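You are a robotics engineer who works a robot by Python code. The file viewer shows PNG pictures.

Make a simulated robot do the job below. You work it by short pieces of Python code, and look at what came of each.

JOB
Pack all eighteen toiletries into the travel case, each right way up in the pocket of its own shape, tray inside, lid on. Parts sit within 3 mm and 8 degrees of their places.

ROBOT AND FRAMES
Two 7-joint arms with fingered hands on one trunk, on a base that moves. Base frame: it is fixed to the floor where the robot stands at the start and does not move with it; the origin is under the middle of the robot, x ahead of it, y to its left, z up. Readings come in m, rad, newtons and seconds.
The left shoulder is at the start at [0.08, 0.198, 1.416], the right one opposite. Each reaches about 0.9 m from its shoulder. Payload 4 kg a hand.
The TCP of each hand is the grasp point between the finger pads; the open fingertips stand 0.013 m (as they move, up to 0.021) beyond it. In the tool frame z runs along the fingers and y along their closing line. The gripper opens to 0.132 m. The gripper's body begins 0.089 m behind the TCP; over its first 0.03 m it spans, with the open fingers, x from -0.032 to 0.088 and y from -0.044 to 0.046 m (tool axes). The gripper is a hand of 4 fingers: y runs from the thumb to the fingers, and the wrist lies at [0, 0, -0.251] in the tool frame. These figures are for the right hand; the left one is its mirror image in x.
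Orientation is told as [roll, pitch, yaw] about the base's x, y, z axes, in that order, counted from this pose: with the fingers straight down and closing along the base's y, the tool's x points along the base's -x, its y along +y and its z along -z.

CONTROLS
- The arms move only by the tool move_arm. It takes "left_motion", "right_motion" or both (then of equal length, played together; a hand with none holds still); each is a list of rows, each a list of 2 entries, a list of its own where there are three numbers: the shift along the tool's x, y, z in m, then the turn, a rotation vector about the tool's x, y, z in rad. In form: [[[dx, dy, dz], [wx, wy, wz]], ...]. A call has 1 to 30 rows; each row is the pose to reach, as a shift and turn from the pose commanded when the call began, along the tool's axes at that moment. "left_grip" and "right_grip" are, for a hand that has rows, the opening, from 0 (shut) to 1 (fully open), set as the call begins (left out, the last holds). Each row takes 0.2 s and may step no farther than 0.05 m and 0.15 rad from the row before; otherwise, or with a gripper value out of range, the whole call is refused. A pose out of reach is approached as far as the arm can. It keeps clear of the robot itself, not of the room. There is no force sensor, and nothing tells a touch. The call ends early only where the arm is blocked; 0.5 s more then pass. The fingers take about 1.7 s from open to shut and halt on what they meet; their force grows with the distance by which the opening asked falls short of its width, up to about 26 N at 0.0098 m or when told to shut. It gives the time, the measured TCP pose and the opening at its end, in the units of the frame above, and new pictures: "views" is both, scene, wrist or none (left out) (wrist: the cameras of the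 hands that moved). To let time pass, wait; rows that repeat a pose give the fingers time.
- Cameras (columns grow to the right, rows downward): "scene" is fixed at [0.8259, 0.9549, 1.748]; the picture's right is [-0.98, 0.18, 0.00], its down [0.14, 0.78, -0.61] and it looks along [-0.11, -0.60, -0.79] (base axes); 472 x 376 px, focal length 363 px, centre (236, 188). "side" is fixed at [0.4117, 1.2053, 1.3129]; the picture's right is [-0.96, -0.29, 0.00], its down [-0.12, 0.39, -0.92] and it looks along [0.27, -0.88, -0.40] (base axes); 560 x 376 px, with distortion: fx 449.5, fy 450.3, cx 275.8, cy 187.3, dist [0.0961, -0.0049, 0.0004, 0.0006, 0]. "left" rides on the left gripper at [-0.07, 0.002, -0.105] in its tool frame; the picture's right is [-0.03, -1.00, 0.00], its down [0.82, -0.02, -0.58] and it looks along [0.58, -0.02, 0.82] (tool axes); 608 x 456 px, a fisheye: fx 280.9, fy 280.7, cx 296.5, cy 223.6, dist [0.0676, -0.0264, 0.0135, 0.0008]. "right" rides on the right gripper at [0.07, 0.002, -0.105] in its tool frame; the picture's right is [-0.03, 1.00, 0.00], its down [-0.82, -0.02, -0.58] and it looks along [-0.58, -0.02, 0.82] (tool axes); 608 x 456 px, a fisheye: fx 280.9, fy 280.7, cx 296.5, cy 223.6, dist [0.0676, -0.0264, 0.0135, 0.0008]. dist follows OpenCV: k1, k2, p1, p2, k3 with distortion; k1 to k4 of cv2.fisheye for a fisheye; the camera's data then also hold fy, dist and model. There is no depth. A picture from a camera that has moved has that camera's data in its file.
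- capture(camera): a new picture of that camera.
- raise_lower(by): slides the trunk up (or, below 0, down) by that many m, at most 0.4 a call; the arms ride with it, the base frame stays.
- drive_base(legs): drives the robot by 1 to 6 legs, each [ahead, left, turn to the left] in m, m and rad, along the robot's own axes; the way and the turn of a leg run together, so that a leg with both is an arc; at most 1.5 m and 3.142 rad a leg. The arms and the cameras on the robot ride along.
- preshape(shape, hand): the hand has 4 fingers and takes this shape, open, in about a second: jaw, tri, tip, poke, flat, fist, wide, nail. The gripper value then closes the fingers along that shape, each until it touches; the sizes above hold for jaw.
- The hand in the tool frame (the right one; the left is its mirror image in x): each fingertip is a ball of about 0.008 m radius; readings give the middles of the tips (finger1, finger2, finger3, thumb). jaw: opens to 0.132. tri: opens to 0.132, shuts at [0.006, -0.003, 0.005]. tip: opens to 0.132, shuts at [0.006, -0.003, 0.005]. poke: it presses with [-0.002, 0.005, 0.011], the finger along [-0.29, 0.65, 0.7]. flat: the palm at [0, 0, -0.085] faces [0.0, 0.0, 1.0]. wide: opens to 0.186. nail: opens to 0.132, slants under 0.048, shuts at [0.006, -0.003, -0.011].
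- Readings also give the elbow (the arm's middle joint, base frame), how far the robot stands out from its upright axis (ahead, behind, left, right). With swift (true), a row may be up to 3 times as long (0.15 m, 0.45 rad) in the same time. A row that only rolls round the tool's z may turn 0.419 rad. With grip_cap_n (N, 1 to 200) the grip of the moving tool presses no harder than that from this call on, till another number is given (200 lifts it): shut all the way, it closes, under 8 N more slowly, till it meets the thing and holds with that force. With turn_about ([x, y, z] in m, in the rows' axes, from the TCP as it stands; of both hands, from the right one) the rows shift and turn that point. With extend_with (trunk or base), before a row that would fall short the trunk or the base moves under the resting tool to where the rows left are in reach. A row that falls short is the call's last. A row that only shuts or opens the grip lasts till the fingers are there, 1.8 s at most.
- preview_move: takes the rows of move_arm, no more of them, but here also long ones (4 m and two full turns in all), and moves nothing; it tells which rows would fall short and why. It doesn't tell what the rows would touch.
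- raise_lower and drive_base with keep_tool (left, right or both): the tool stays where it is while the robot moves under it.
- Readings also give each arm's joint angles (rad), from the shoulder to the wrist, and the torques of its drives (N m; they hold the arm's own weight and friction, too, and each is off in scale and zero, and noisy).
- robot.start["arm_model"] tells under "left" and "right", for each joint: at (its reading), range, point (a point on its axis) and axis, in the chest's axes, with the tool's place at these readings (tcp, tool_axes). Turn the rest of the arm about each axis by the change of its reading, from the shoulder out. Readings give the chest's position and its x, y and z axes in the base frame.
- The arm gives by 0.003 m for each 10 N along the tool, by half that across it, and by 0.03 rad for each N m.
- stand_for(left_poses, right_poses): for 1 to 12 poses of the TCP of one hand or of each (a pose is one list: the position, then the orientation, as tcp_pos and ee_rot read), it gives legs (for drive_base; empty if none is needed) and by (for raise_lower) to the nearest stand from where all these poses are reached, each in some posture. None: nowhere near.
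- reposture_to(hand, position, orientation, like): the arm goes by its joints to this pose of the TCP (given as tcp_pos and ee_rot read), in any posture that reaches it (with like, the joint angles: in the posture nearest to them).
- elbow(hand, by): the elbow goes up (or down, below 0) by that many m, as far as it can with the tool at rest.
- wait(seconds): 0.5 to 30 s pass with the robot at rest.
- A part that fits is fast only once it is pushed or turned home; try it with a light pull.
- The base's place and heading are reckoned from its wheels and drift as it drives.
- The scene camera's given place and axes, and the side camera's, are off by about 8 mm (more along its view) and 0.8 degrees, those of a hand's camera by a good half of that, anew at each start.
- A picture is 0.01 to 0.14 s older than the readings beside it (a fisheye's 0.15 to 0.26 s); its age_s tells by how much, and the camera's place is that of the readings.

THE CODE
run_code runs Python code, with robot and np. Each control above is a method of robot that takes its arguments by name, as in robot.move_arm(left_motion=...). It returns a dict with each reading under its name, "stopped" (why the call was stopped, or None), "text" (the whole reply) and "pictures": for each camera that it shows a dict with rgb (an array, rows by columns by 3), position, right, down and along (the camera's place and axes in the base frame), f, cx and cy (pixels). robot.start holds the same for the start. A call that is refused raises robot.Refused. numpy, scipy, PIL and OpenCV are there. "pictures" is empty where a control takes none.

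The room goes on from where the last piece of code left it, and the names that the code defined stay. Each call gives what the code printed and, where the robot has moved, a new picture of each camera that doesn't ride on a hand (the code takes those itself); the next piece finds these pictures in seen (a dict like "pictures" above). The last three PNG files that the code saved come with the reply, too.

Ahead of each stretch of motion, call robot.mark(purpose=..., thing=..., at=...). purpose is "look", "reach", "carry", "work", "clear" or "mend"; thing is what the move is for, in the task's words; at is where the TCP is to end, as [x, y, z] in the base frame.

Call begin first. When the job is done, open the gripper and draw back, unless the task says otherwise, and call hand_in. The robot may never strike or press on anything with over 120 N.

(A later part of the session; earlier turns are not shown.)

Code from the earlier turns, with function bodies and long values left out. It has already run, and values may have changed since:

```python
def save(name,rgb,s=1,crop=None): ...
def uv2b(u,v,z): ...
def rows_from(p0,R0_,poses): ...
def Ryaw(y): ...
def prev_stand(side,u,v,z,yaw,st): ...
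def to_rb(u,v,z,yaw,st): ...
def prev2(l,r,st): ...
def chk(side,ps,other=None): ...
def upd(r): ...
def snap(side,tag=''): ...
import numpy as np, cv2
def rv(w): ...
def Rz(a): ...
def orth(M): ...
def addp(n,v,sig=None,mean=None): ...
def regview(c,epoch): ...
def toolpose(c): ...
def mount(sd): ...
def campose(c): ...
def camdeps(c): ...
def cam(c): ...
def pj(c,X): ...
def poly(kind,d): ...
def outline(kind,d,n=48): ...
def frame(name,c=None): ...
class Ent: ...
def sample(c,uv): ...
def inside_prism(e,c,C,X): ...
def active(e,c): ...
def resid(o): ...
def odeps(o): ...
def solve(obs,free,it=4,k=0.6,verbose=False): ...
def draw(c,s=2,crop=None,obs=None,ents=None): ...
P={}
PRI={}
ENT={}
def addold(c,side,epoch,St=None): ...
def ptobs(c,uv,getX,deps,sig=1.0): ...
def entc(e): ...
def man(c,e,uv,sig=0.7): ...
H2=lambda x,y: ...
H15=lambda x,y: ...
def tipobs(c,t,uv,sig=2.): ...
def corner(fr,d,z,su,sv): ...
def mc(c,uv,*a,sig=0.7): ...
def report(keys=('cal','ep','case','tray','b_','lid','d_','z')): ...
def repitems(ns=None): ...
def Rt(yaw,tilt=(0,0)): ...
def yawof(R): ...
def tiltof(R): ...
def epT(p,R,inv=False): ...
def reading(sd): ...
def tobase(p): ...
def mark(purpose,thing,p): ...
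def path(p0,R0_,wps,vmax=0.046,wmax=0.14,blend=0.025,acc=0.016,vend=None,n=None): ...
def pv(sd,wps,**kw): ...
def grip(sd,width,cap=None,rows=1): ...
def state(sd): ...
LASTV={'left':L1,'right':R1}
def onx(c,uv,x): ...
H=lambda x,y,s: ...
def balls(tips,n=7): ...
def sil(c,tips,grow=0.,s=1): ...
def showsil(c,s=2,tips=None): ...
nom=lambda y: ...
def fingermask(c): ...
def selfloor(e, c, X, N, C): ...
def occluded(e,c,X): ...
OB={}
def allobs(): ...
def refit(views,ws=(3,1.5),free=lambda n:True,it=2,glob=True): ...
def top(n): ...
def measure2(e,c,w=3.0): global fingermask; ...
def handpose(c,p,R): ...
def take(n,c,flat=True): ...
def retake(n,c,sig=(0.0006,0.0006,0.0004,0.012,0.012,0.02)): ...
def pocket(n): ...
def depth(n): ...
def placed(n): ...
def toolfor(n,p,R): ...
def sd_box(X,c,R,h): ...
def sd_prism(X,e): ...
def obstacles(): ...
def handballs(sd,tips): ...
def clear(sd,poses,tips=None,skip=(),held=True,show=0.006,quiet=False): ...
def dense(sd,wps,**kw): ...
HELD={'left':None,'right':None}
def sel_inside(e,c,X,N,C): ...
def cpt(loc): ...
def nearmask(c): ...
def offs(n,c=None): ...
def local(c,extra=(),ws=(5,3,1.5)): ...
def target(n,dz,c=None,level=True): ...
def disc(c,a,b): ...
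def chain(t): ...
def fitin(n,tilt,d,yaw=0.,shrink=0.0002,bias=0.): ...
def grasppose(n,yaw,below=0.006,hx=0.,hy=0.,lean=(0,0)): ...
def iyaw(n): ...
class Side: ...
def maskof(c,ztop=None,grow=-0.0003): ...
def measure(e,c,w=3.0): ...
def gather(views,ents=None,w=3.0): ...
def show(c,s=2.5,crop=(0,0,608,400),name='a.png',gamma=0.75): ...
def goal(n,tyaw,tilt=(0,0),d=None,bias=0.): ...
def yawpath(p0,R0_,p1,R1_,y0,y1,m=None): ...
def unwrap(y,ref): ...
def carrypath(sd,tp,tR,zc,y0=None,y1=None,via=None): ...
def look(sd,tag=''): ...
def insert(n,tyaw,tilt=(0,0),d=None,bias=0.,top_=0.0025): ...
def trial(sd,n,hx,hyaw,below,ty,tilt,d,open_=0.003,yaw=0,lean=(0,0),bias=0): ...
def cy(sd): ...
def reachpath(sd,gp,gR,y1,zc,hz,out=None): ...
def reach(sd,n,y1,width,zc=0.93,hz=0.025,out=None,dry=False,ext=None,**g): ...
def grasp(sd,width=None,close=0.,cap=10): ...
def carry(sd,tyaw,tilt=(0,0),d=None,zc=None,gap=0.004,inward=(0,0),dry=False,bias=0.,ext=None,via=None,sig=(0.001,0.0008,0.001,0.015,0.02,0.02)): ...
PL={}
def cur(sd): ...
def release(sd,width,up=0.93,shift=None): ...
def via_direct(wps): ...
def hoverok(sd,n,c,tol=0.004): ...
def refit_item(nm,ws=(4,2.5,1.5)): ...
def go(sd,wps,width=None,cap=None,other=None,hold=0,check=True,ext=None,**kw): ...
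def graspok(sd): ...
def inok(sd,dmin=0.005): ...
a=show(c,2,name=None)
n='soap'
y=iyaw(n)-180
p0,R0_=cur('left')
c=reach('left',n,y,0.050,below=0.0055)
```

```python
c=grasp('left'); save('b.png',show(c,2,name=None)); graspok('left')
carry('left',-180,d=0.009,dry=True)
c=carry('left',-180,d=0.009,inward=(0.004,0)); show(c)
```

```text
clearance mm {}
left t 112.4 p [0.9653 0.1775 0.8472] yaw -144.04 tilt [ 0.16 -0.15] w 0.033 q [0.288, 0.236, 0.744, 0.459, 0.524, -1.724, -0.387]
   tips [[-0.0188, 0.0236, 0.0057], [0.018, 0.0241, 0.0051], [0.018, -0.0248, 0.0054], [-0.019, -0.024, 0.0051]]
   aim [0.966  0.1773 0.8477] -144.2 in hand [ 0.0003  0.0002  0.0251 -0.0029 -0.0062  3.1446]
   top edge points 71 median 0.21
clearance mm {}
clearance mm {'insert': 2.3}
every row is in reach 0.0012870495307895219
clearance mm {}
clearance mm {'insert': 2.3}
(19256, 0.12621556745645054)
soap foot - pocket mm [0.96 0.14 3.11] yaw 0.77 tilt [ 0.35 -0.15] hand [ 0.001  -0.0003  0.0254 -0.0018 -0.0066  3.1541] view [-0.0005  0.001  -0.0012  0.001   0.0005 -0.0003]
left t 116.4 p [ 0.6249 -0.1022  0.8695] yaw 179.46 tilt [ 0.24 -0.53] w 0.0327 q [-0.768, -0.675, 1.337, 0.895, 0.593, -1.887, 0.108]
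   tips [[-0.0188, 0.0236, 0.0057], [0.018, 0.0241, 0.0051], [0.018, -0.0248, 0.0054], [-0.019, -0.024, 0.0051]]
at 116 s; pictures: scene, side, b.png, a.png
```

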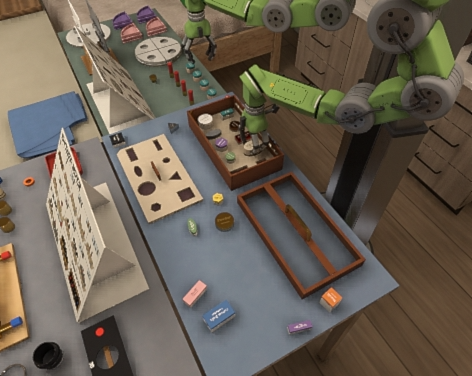

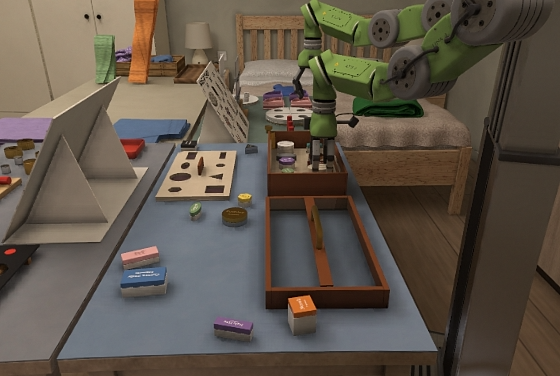

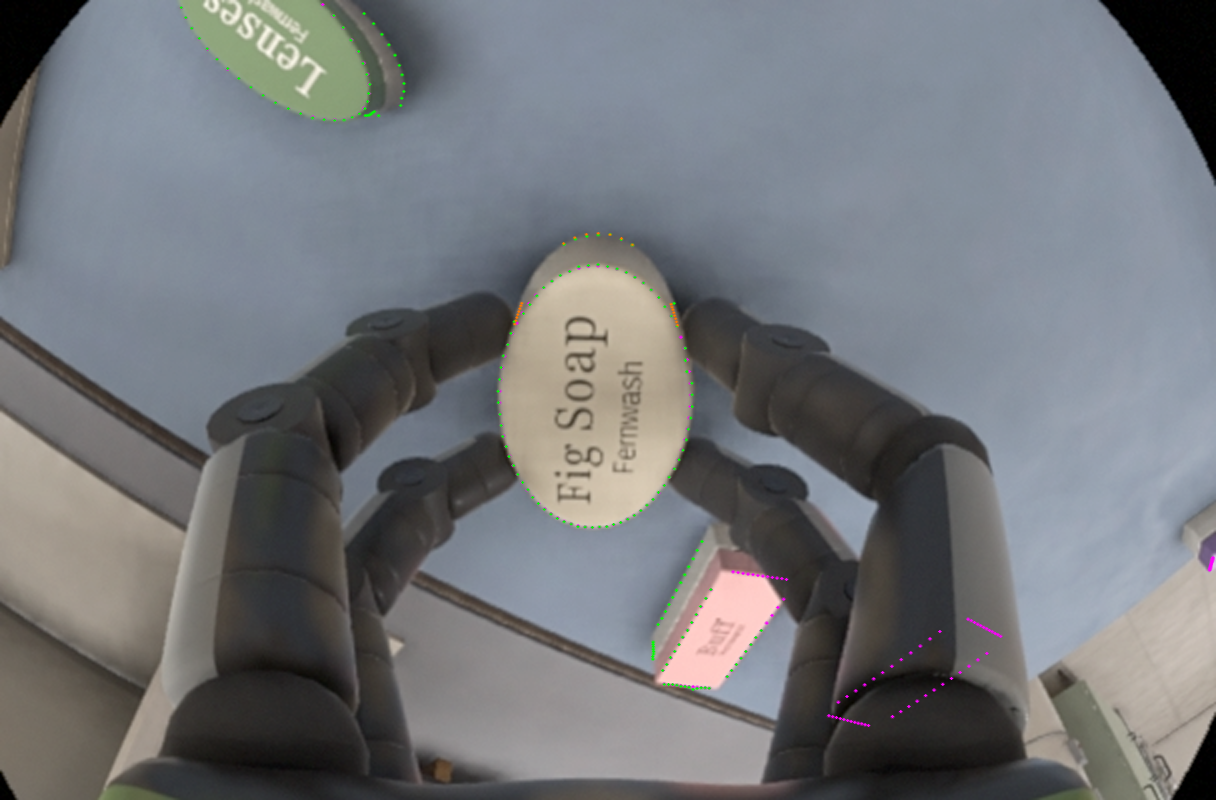

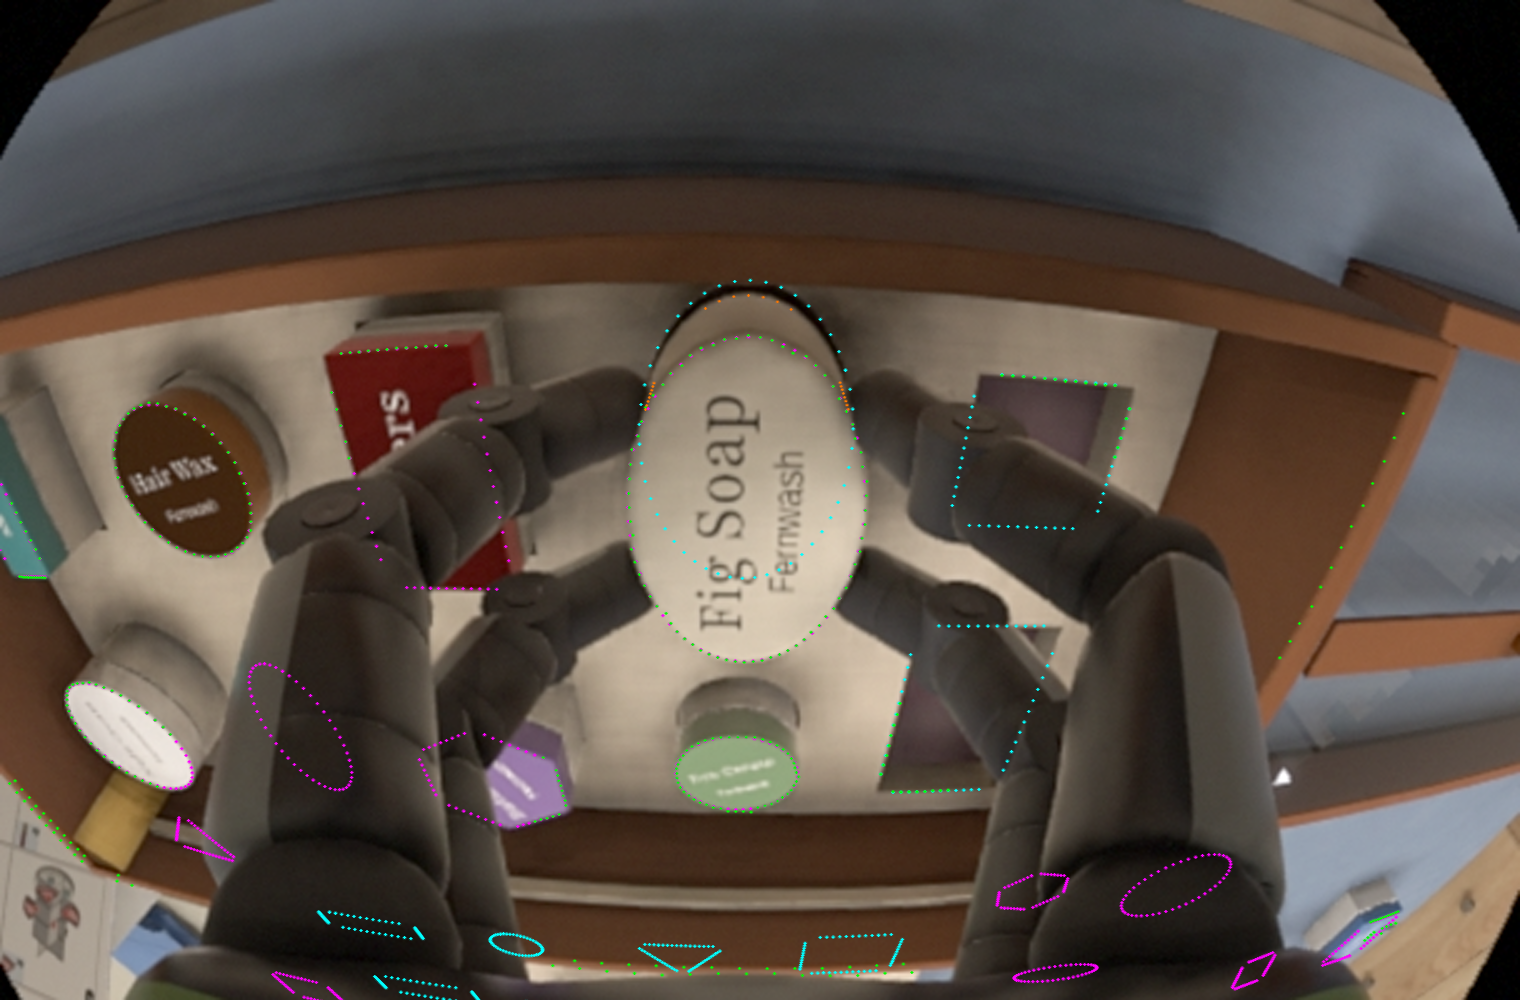

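```python
c=insert(n,*PL['left'],top_=0.002); a=show(c,2,name=None); save('a.png',a); inok('left')
release('left',0.044)
n='blue'; y=iyaw(n)-180; p0,R0_=cur('left'); clear('left',[(p0+[0,0,z],R0_) for z in (0,.005,.01,.02)],nom(0.008+0.025),held=False,show=0.008)
c=reach('left',n,y,0.050,below=0.005); save('a.png',np.vstack([a[:600],show(c,2,name=None)[:600]])); hoverok('left',n,c)
for t,d in ((16,.0085),(17,.008),(18,.008),(19,.0075)):
    for ln in (0,-3): trial('left','blue',0.0,0,0.005,0.0197+0.0058,(t,0),d,open_=0.0028,yaw=180,lean=(ln,0))
```

```text
clearance mm {'insert': 2.6}
soap foot - pocket mm [ 0.13 -0.49 -7.95] yaw 0.31 tilt [-0.17  1.39] hand [ 0.001  -0.0002  0.025  -0.0044 -0.0264  3.1597] view [ 0.0009 -0.0001  0.0002 -0.0001 -0.0001  0.0007]
left t 117.7 p [ 0.6243 -0.1024  0.8581] yaw 178.69 tilt [-0.46 -0.12] w 0.0328 q [-0.761, -0.663, 1.304, 0.892, 0.585, -1.843, 0.066]
   tips [[-0.0173, 0.0228, 0.0052], [0.018, 0.0241, 0.0051], [0.0183, -0.0252, 0.0034], [-0.019, -0.024, 0.0051]]
   aim [ 0.624  -0.1022  0.8574] 178.69 [-0.11 -0.38] play 1.31
   top edge points 66 median 0.31
clearance mm {'insert': 3.8, 'soap': 5.2, 'red': 5.8}
clearance mm {'blue': 5.5}
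(19706, 0.12711222820633655)
left t 123.8 p [0.984  0.3509 0.8755] yaw -173.95 tilt [-0.1  -0.04] w 0.0491 q [0.618, 0.478, 0.572, 0.396, 0.538, -1.74, -1.232]
   tips [[-0.0179, 0.0328, 0.0057], [0.0174, 0.0334, 0.0058], [0.017, -0.0323, 0.0065], [-0.0194, -0.0331, 0.0046]]
blue    [0.9839 0.3504] 6.0 top 0.8511 item [70.8 39.1] pocket [73.7 41.8] [0.0436 0.1337] sd [0.1 0.1]
   top edge points 48 median 0.31
blue tilt (16, 0) lean (0, 0) hand [15.8 -0.2] d 0.0085 yaw 179 play 0.91 held {'wall_v+': 2.0, 'ground': 4.2} open {'wall_v+': -0.1, 'ground': 2.9}
blue tilt (16, 0) lean (-3, 0) hand [18.7 -0.2] d 0.0085 yaw 179 play 0.91 held {'ground': 2.6, 'wall_v+': 3.6, 'insert': 3.8} open {'ground': 1.1, 'wall_v+': 1.6, 'insert': 2.9}
blue tilt (17, 0) lean (0, 0) hand [16.8 -0.2] d 0.008 yaw 179 play 1.00 held {'wall_v+': 2.9, 'ground': 3.9} open {'wall_v+': 0.9, 'ground': 2.6}
blue tilt (17, 0) lean (-3, 0) hand [19.6 -0.2] d 0.008 yaw 179 play 1.00 held {'ground': 2.3, 'insert': 4.1, 'wall_v+': 4.5} open {'ground': 0.8, 'wall_v+': 2.6, 'insert': 3.1}
blue tilt (18, 0) lean (0, 0) hand [17.7 -0.2] d 0.008 yaw 179 play 1.03 held {'ground': 3.3, 'wall_v+': 3.8} open {'wall_v+': 1.8, 'ground': 1.9}
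blue tilt (18, 0) lean (-3, 0) hand [20.5 -0.2] d 0.008 yaw 179 play 1.03 held {'ground': 1.7, 'insert': 3.9} open {'ground': 0.2, 'insert': 2.9, 'wall_v+': 3.5}
blue tilt (19, 0) lean (0, 0) hand [18.7 -0.2] d 0.0075 yaw 179 play 1.14 held {'ground': 3.0, 'wall_v+': 4.7} open {'ground': 1.6, 'wall_v+': 2.7}
blue tilt (19, 0) lean (-3, 0) hand [21.5 -0.2] d 0.0075 yaw 179 play 1.14 held {'ground': 1.4, 'insert': 4.1} open {'ground': -0.1, 'insert': 3.1}
at 124 s; pictures: scene, side, a.png
```

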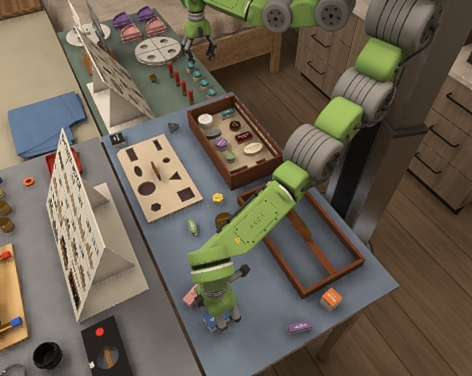

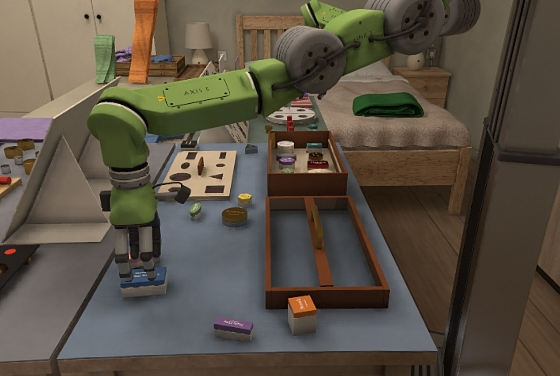

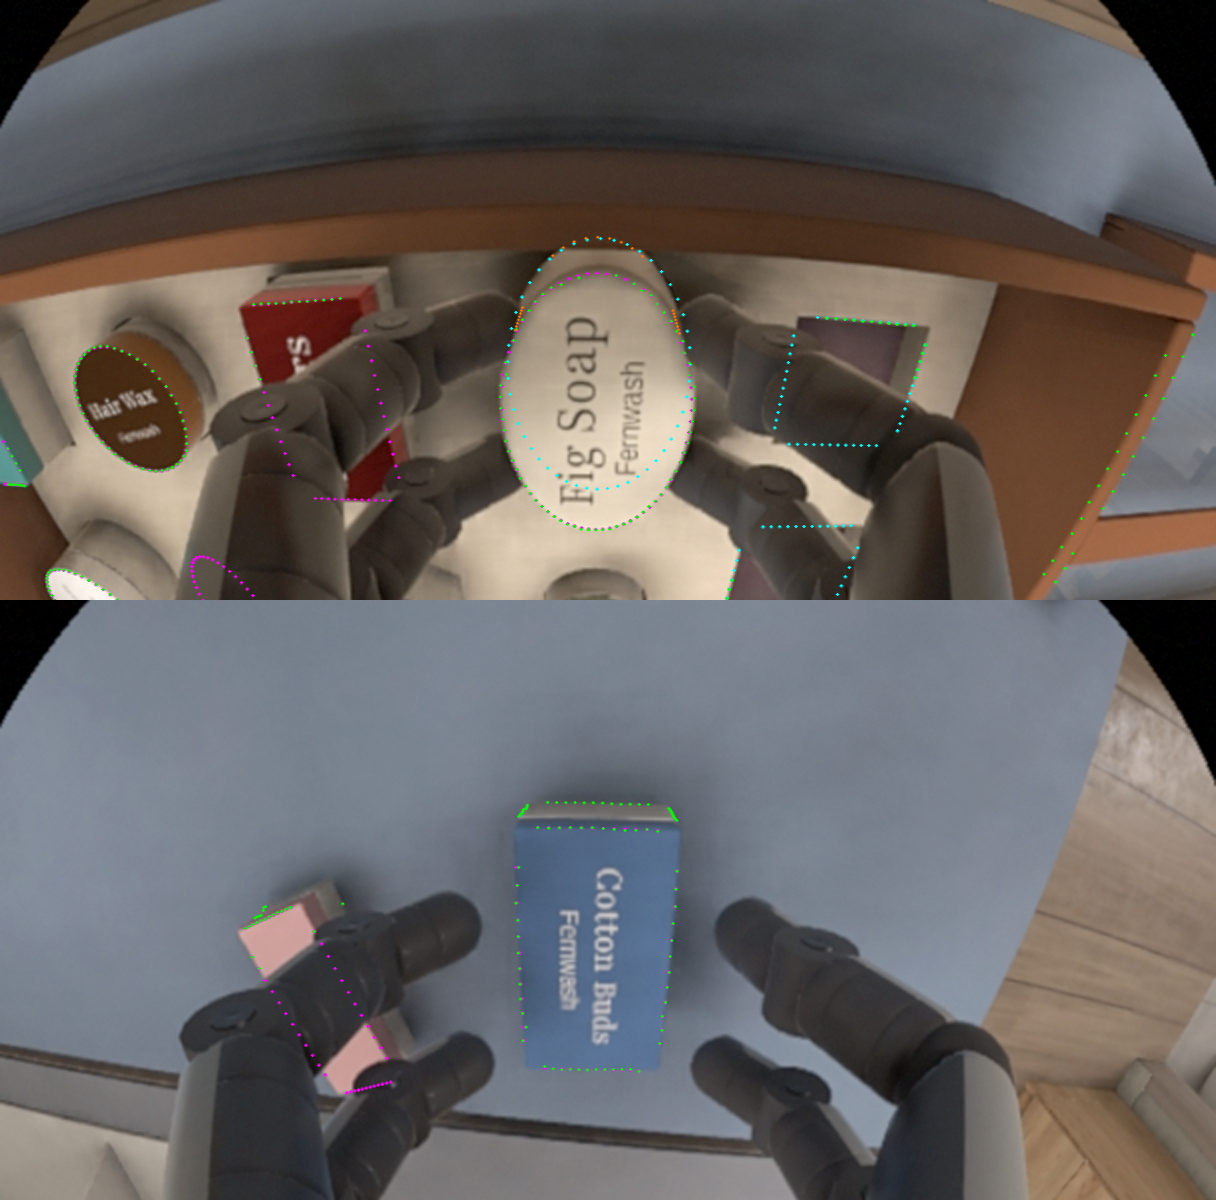

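```python
c=grasp('left'); show(c); graspok('left')
carry('left',-180,(17.5,0),0.0085,bias=0.0003,inward=(-0.004,-0.012),dry=True,gap=0.005)
```

```text
clearance mm {'blue': 4.8}
left t 126.0 p [0.983  0.3483 0.8514] yaw -174.01 tilt [-0.1   0.07] w 0.035 q [0.616, 0.532, 0.469, 0.375, 0.497, -1.648, -1.271]
   tips [[-0.0183, 0.025, 0.0047], [0.018, 0.0259, 0.0049], [0.0185, -0.0246, 0.0045], [-0.0186, -0.0272, 0.0049]]
   aim [0.9839 0.3504 0.8511] -174.0 in hand [ 0.0003  0.0001  0.0293 -0.0039 -0.0109  3.1152]
   top edge points 72 median 0.34
clearance mm {'wall_v+': 5.4}
clearance mm {'wall_v+': 2.5, 'ground': 3.9}
every row is in reach 0.0009333874848219501
at 126 s; pictures: scene, side, a.png
```

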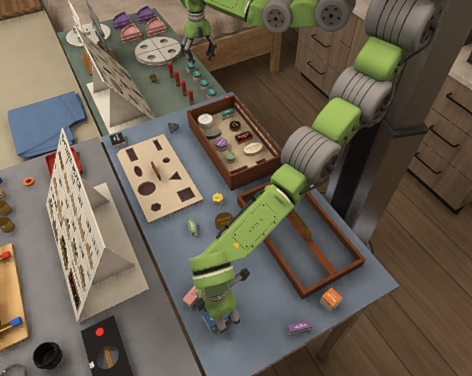

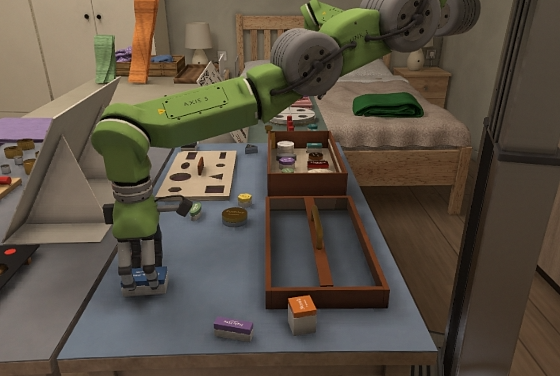

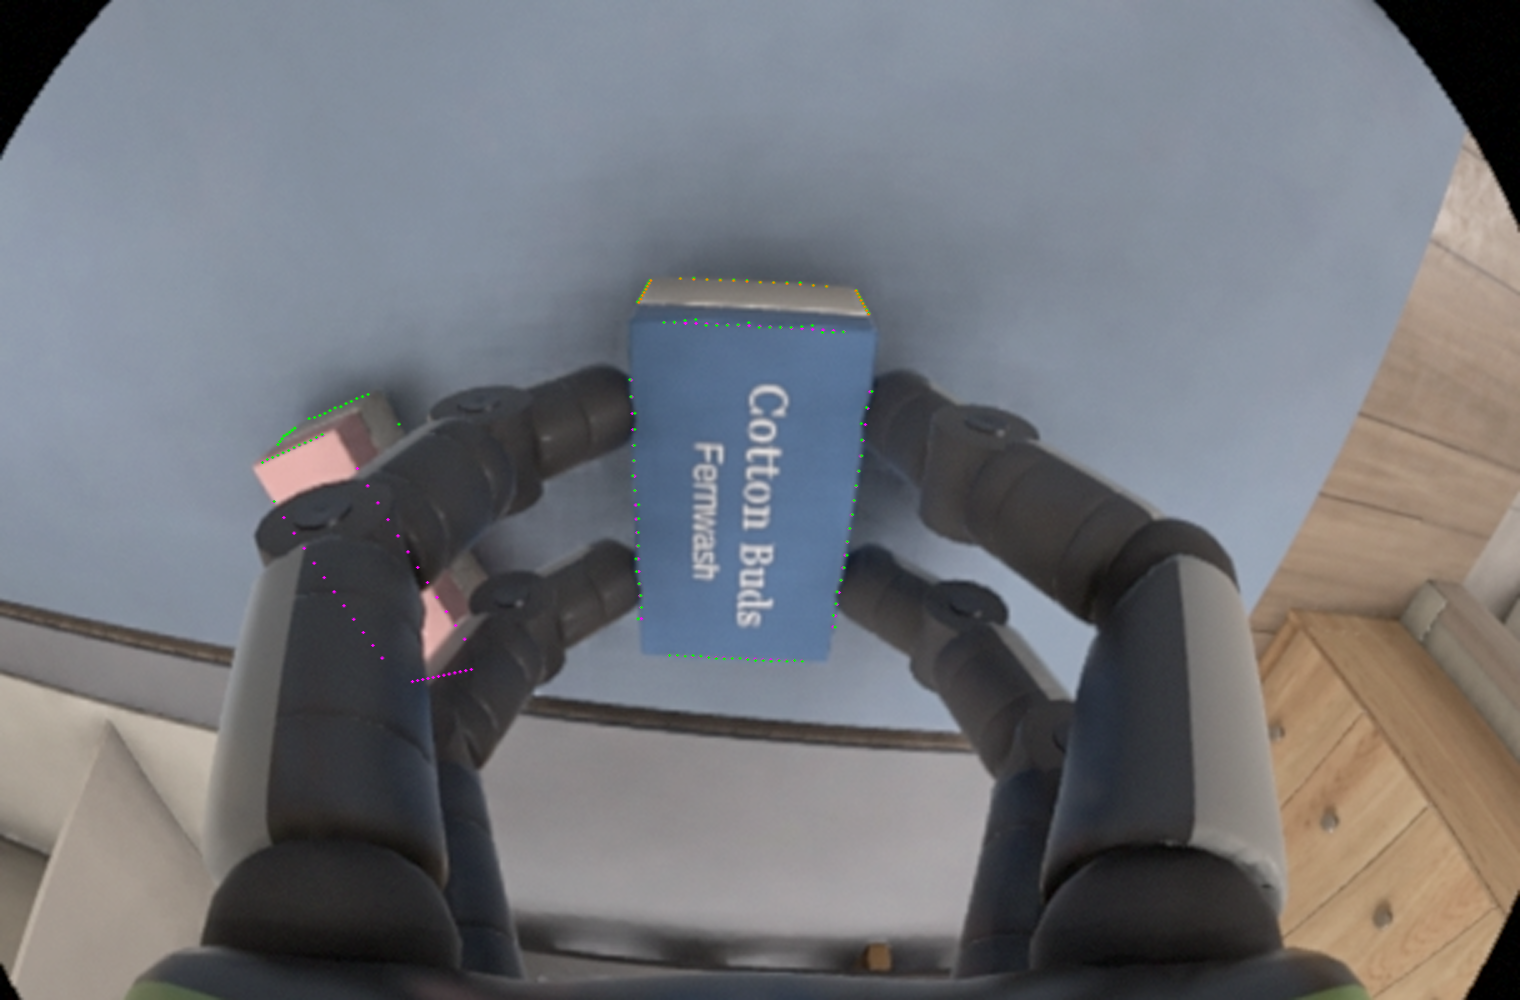

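```python
def shifted(d): return lambda wps: wps[:-1]+[(wps[-1][0]+np.array(d),wps[-1][1])]
c=carry('left',-180,(17.5,0),0.0085,bias=0.0003,inward=(-0.004,-0.012),gap=0.005,via=shifted([0,-0.002,0]),sig=(0.001,0.001,0.001,0.03,0.02,0.02)); show(c)
```

```text
clearance mm {'wall_v+': 7.3}
clearance mm {'wall_v+': 2.5, 'ground': 3.9}
(20330, 0.1276933790647407)
blue foot - pocket mm [ 0.14 -0.57 11.26] yaw 0.25 tilt [16.8  -0.51] hand [ 0.0003  0.0004  0.0283  0.0047 -0.0058  3.1201] view [-0.0008 -0.0003 -0.0006 -0.0006 -0.0013  0.0001]
left t 131.0 p [ 0.7126 -0.0446  0.8794] yaw -179.09 tilt [17.06 -0.83] w 0.0348 q [-0.59, -0.414, 1.382, 0.508, 0.525, -2.108, 0.068]
   tips [[-0.0183, 0.025, 0.0047], [0.018, 0.0259, 0.0049], [0.0185, -0.0246, 0.0045], [-0.0186, -0.0272, 0.0049]]
at 131 s; pictures: scene, side, a.png
```

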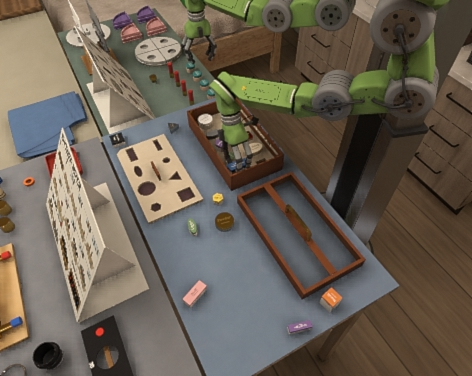

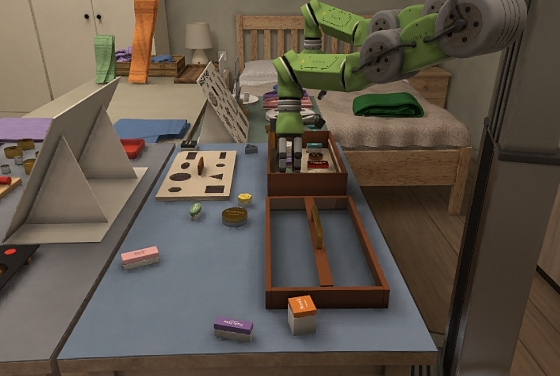

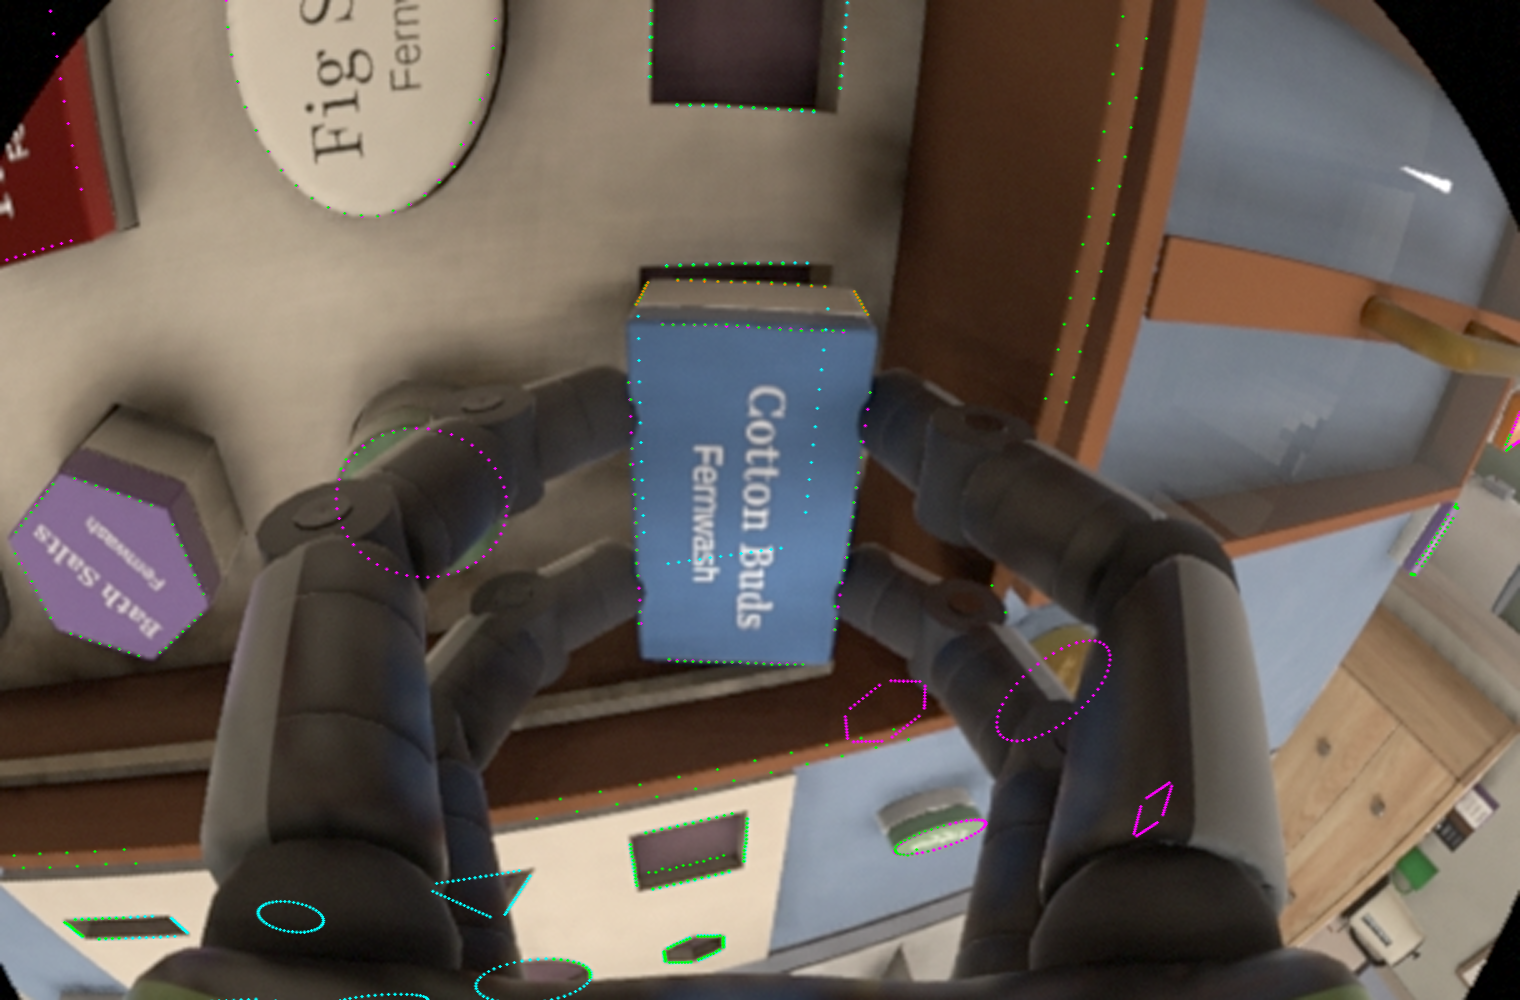

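```python
c=insert(n,*PL['left']); show(c); p0,R0_=cur('left')
for w in (0.041,0.042,0.043): clear('left',[(p0+[0,0,z],R0_) for z in (0,.005,.01,.02,.04)],nom(0.008+w/2),held=False,show=0.006)
print(fitin(n,(17.5,0),0.0085,180,0.,0.0003)[0]-pocket(n)[0])
```

```text
clearance mm {'wall_v+': 2.3, 'ground': 3.1}
blue foot - pocket mm [ 0.66  1.36 -2.82] yaw -0.35 tilt [17.72 -0.37] hand [ 0.0006  0.0003  0.0286 -0.0048 -0.002   3.1193] view [-0.0003  0.0013  0.0005  0.0001 -0.0023 -0.0008]
left t 132.3 p [ 0.713  -0.0431  0.8655] yaw -179.68 tilt [17.46 -0.48] w 0.0348 q [-0.588, -0.38, 1.333, 0.494, 0.508, -2.077, 0.044]
   tips [[-0.0183, 0.025, 0.0047], [0.018, 0.0259, 0.0049], [0.0185, -0.0246, 0.0045], [-0.0188, -0.0253, 0.0053]]
   aim [ 0.7126 -0.0432  0.8654] -179.41 [17.49 -0.5 ] play 0.95
clearance mm {'wall_v+': 0.7, 'ground': 1.5, 'insert': 2.9}
clearance mm {'wall_v+': 0.3, 'ground': 1.3, 'insert': 2.7}
clearance mm {'wall_v+': -0.0, 'ground': 1.0, 'insert': 2.6}
[ 0.      0.001  -0.0026]
at 132 s; pictures: scene, side, a.png
```

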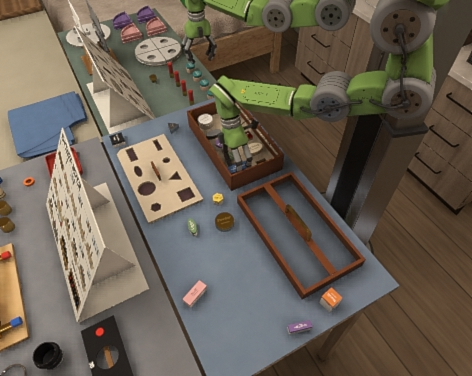

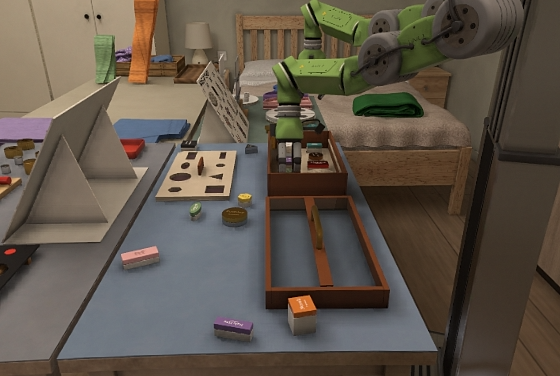

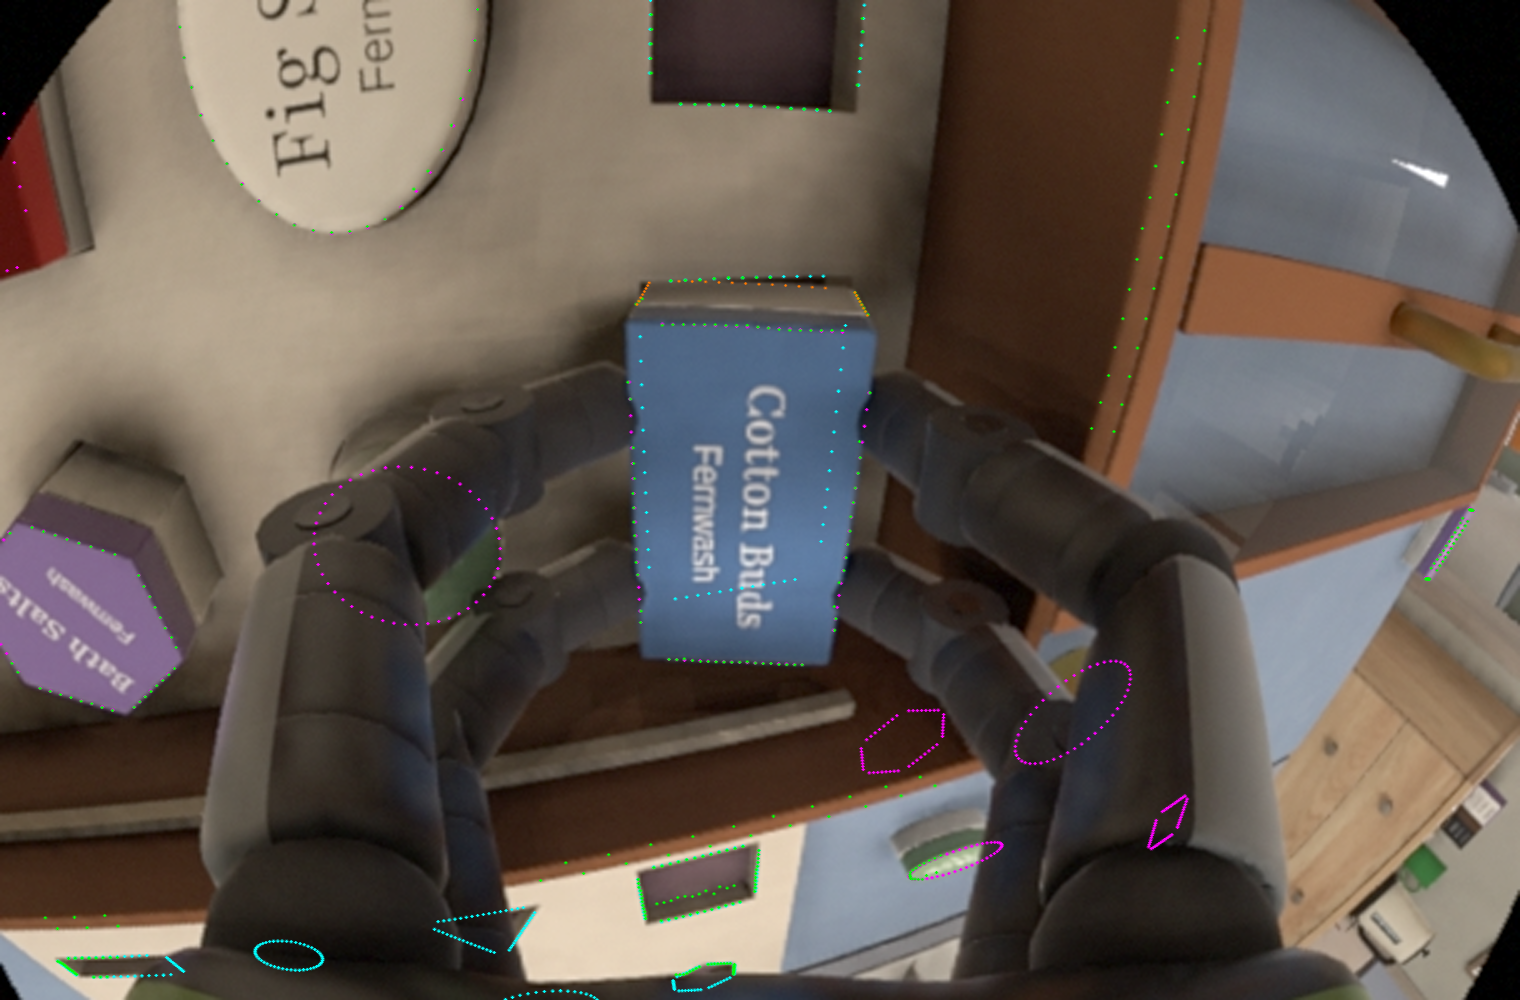

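```python
release('left',0.0412,shift=[0,-0.0004,0.0005])
c=look('left','released blue'); print(local(c,(ENT[n].fr,))); state('left'); q=P[ENT[n].fr]; print(q[:3]-pocket(n)[0],np.degrees(q[3:])); show(c)
```

```text
(320, 0.16576579454117052)
left t 134.0 p [ 0.7131 -0.0436  0.8663] yaw -179.83 tilt [17.29 -0.52] w 0.0398 q [-0.588, -0.384, 1.337, 0.497, 0.508, -2.077, 0.042]
   tips [[-0.0184, 0.0269, 0.0051], [0.0179, 0.0277, 0.0049], [0.0178, -0.025, 0.0039], [-0.0189, -0.0272, 0.0045]]
[ 0.0001 -0.0005 -0.0122] [-1.2169  1.7901  0.1405]
at 134 s; pictures: scene, side, a.png
```

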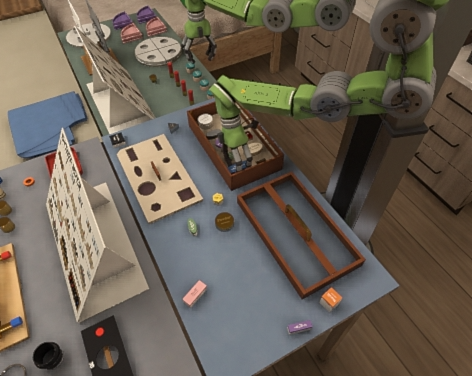

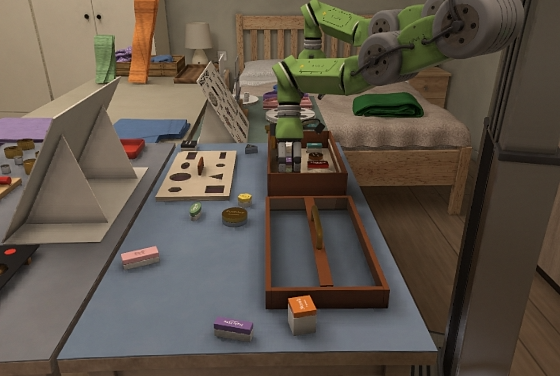

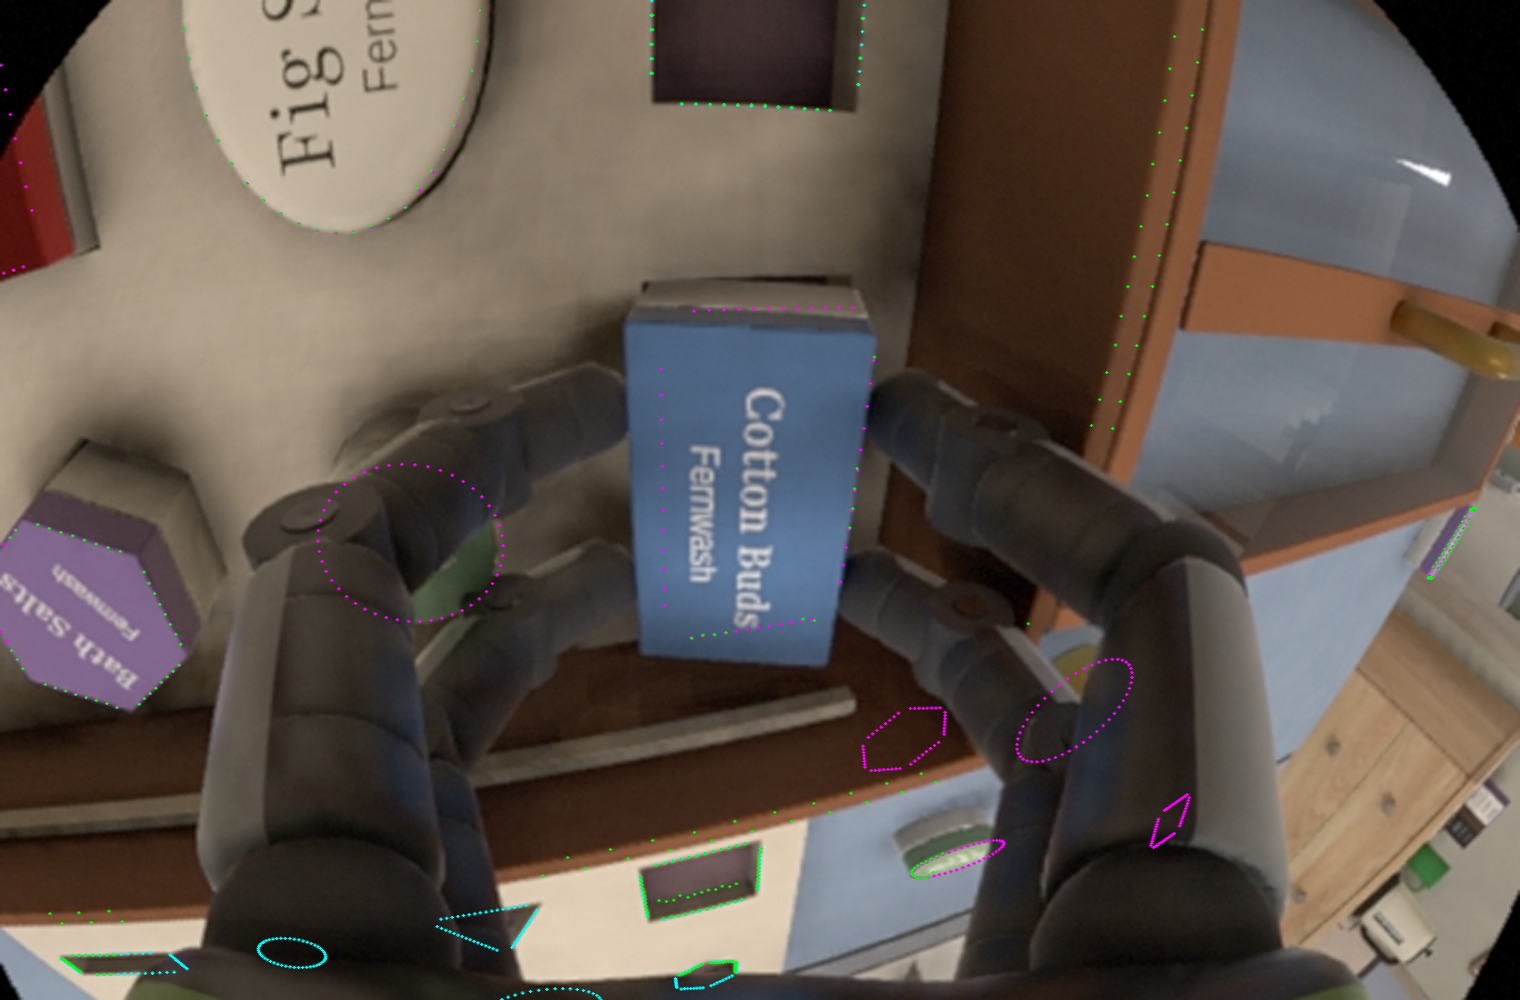

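```python
e=ENT[n]; OB[c['id']]=[o for o in OB[c['id']] if o['e'].fr!=e.fr]; P[e.fr]=PRI[e.fr][0].copy(); e.valid[0]=c['id']+1
p0,R0_=cur('left'); sh=np.array([0,-0.0012,0.0012])
clear('left',[(p0+sh,R0_)],nom(0.008+0.045/2),held=False,show=0.006)
go('left',[(p0+sh,R0_)],width=0.045,vmax=0.002,acc=0.002,hold=1)
c=look('left','released blue 2'); print(local(c,(ENT[n].fr,))); state('left'); q=P[ENT[n].fr]; print(q[:3]-pocket(n)[0],np.degrees(q[3:])); show(c)
```

```text
clearance mm {'wall_v+': 0.9, 'ground': 1.5, 'insert': 4.3, 'blue': 4.7}
(340, 0.14134069404829283)
left t 135.6 p [ 0.713  -0.0446  0.868 ] yaw -179.78 tilt [17.17 -0.54] w 0.0431 q [-0.592, -0.38, 1.34, 0.492, 0.511, -2.082, 0.049]
   tips [[-0.0184, 0.029, 0.0056], [0.0185, 0.0289, 0.0055], [0.0186, -0.0274, 0.0052], [-0.0181, -0.03, 0.0053]]
[ 0.0013 -0.0007 -0.0135] [0.4405 1.2746 1.4861]
at 136 s; pictures: scene, side, a.png
```

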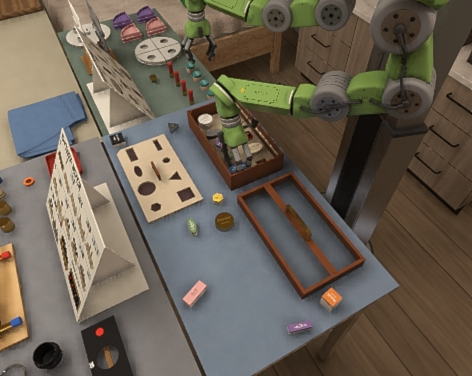

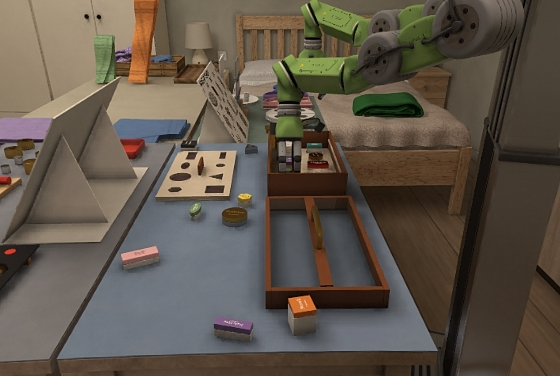

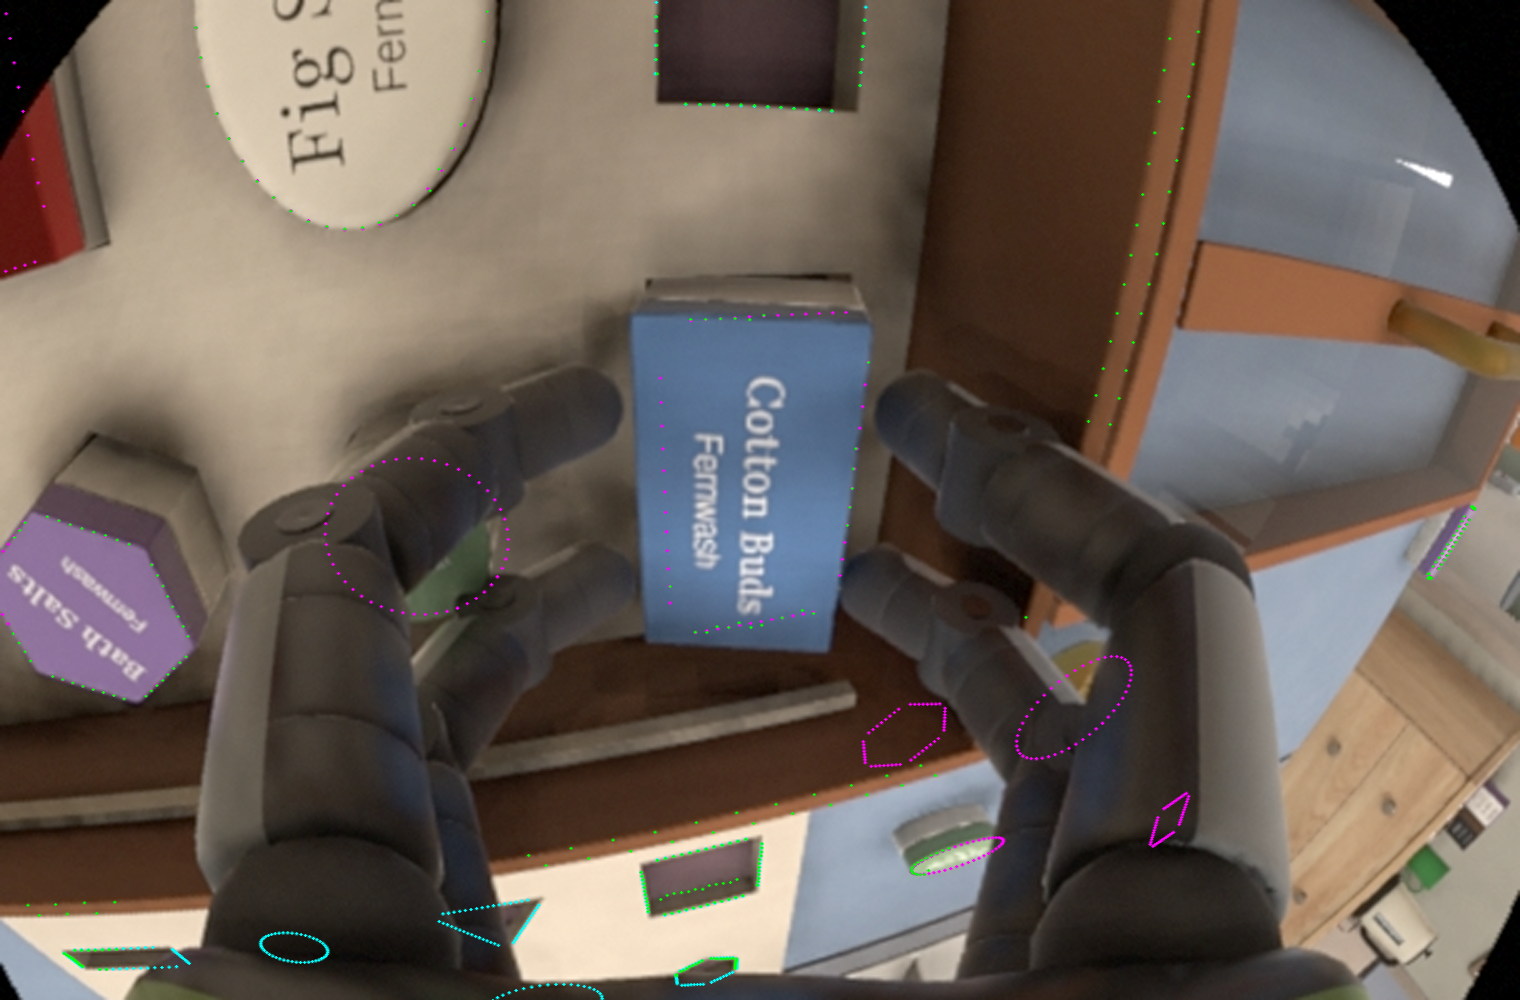

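```python
e=ENT[n]; k=e.fr; pp=pocket(n)[0]; PRI0=PRI[k]; PRI[k]=(PRI0[0].copy(),np.array([0.002,0.002,0.01,0.04,0.3,0.05]))
P[k]=np.r_[pp+[0.0005,0.001,-0.0062],PRI0[0][3],np.radians(14),0]
print(local(c,(k,),ws=(4,3,2,1.5))); q=P[k]; print(q[:3]-pp,np.degrees(q[3:])); show(c,4,(150,80,460,330))
```

```text
(351, 0.1414487568484939)
[ 0.0004  0.0021 -0.004 ] [-0.6478 19.7876  0.1055]
at 136 s; pictures: a.png
```

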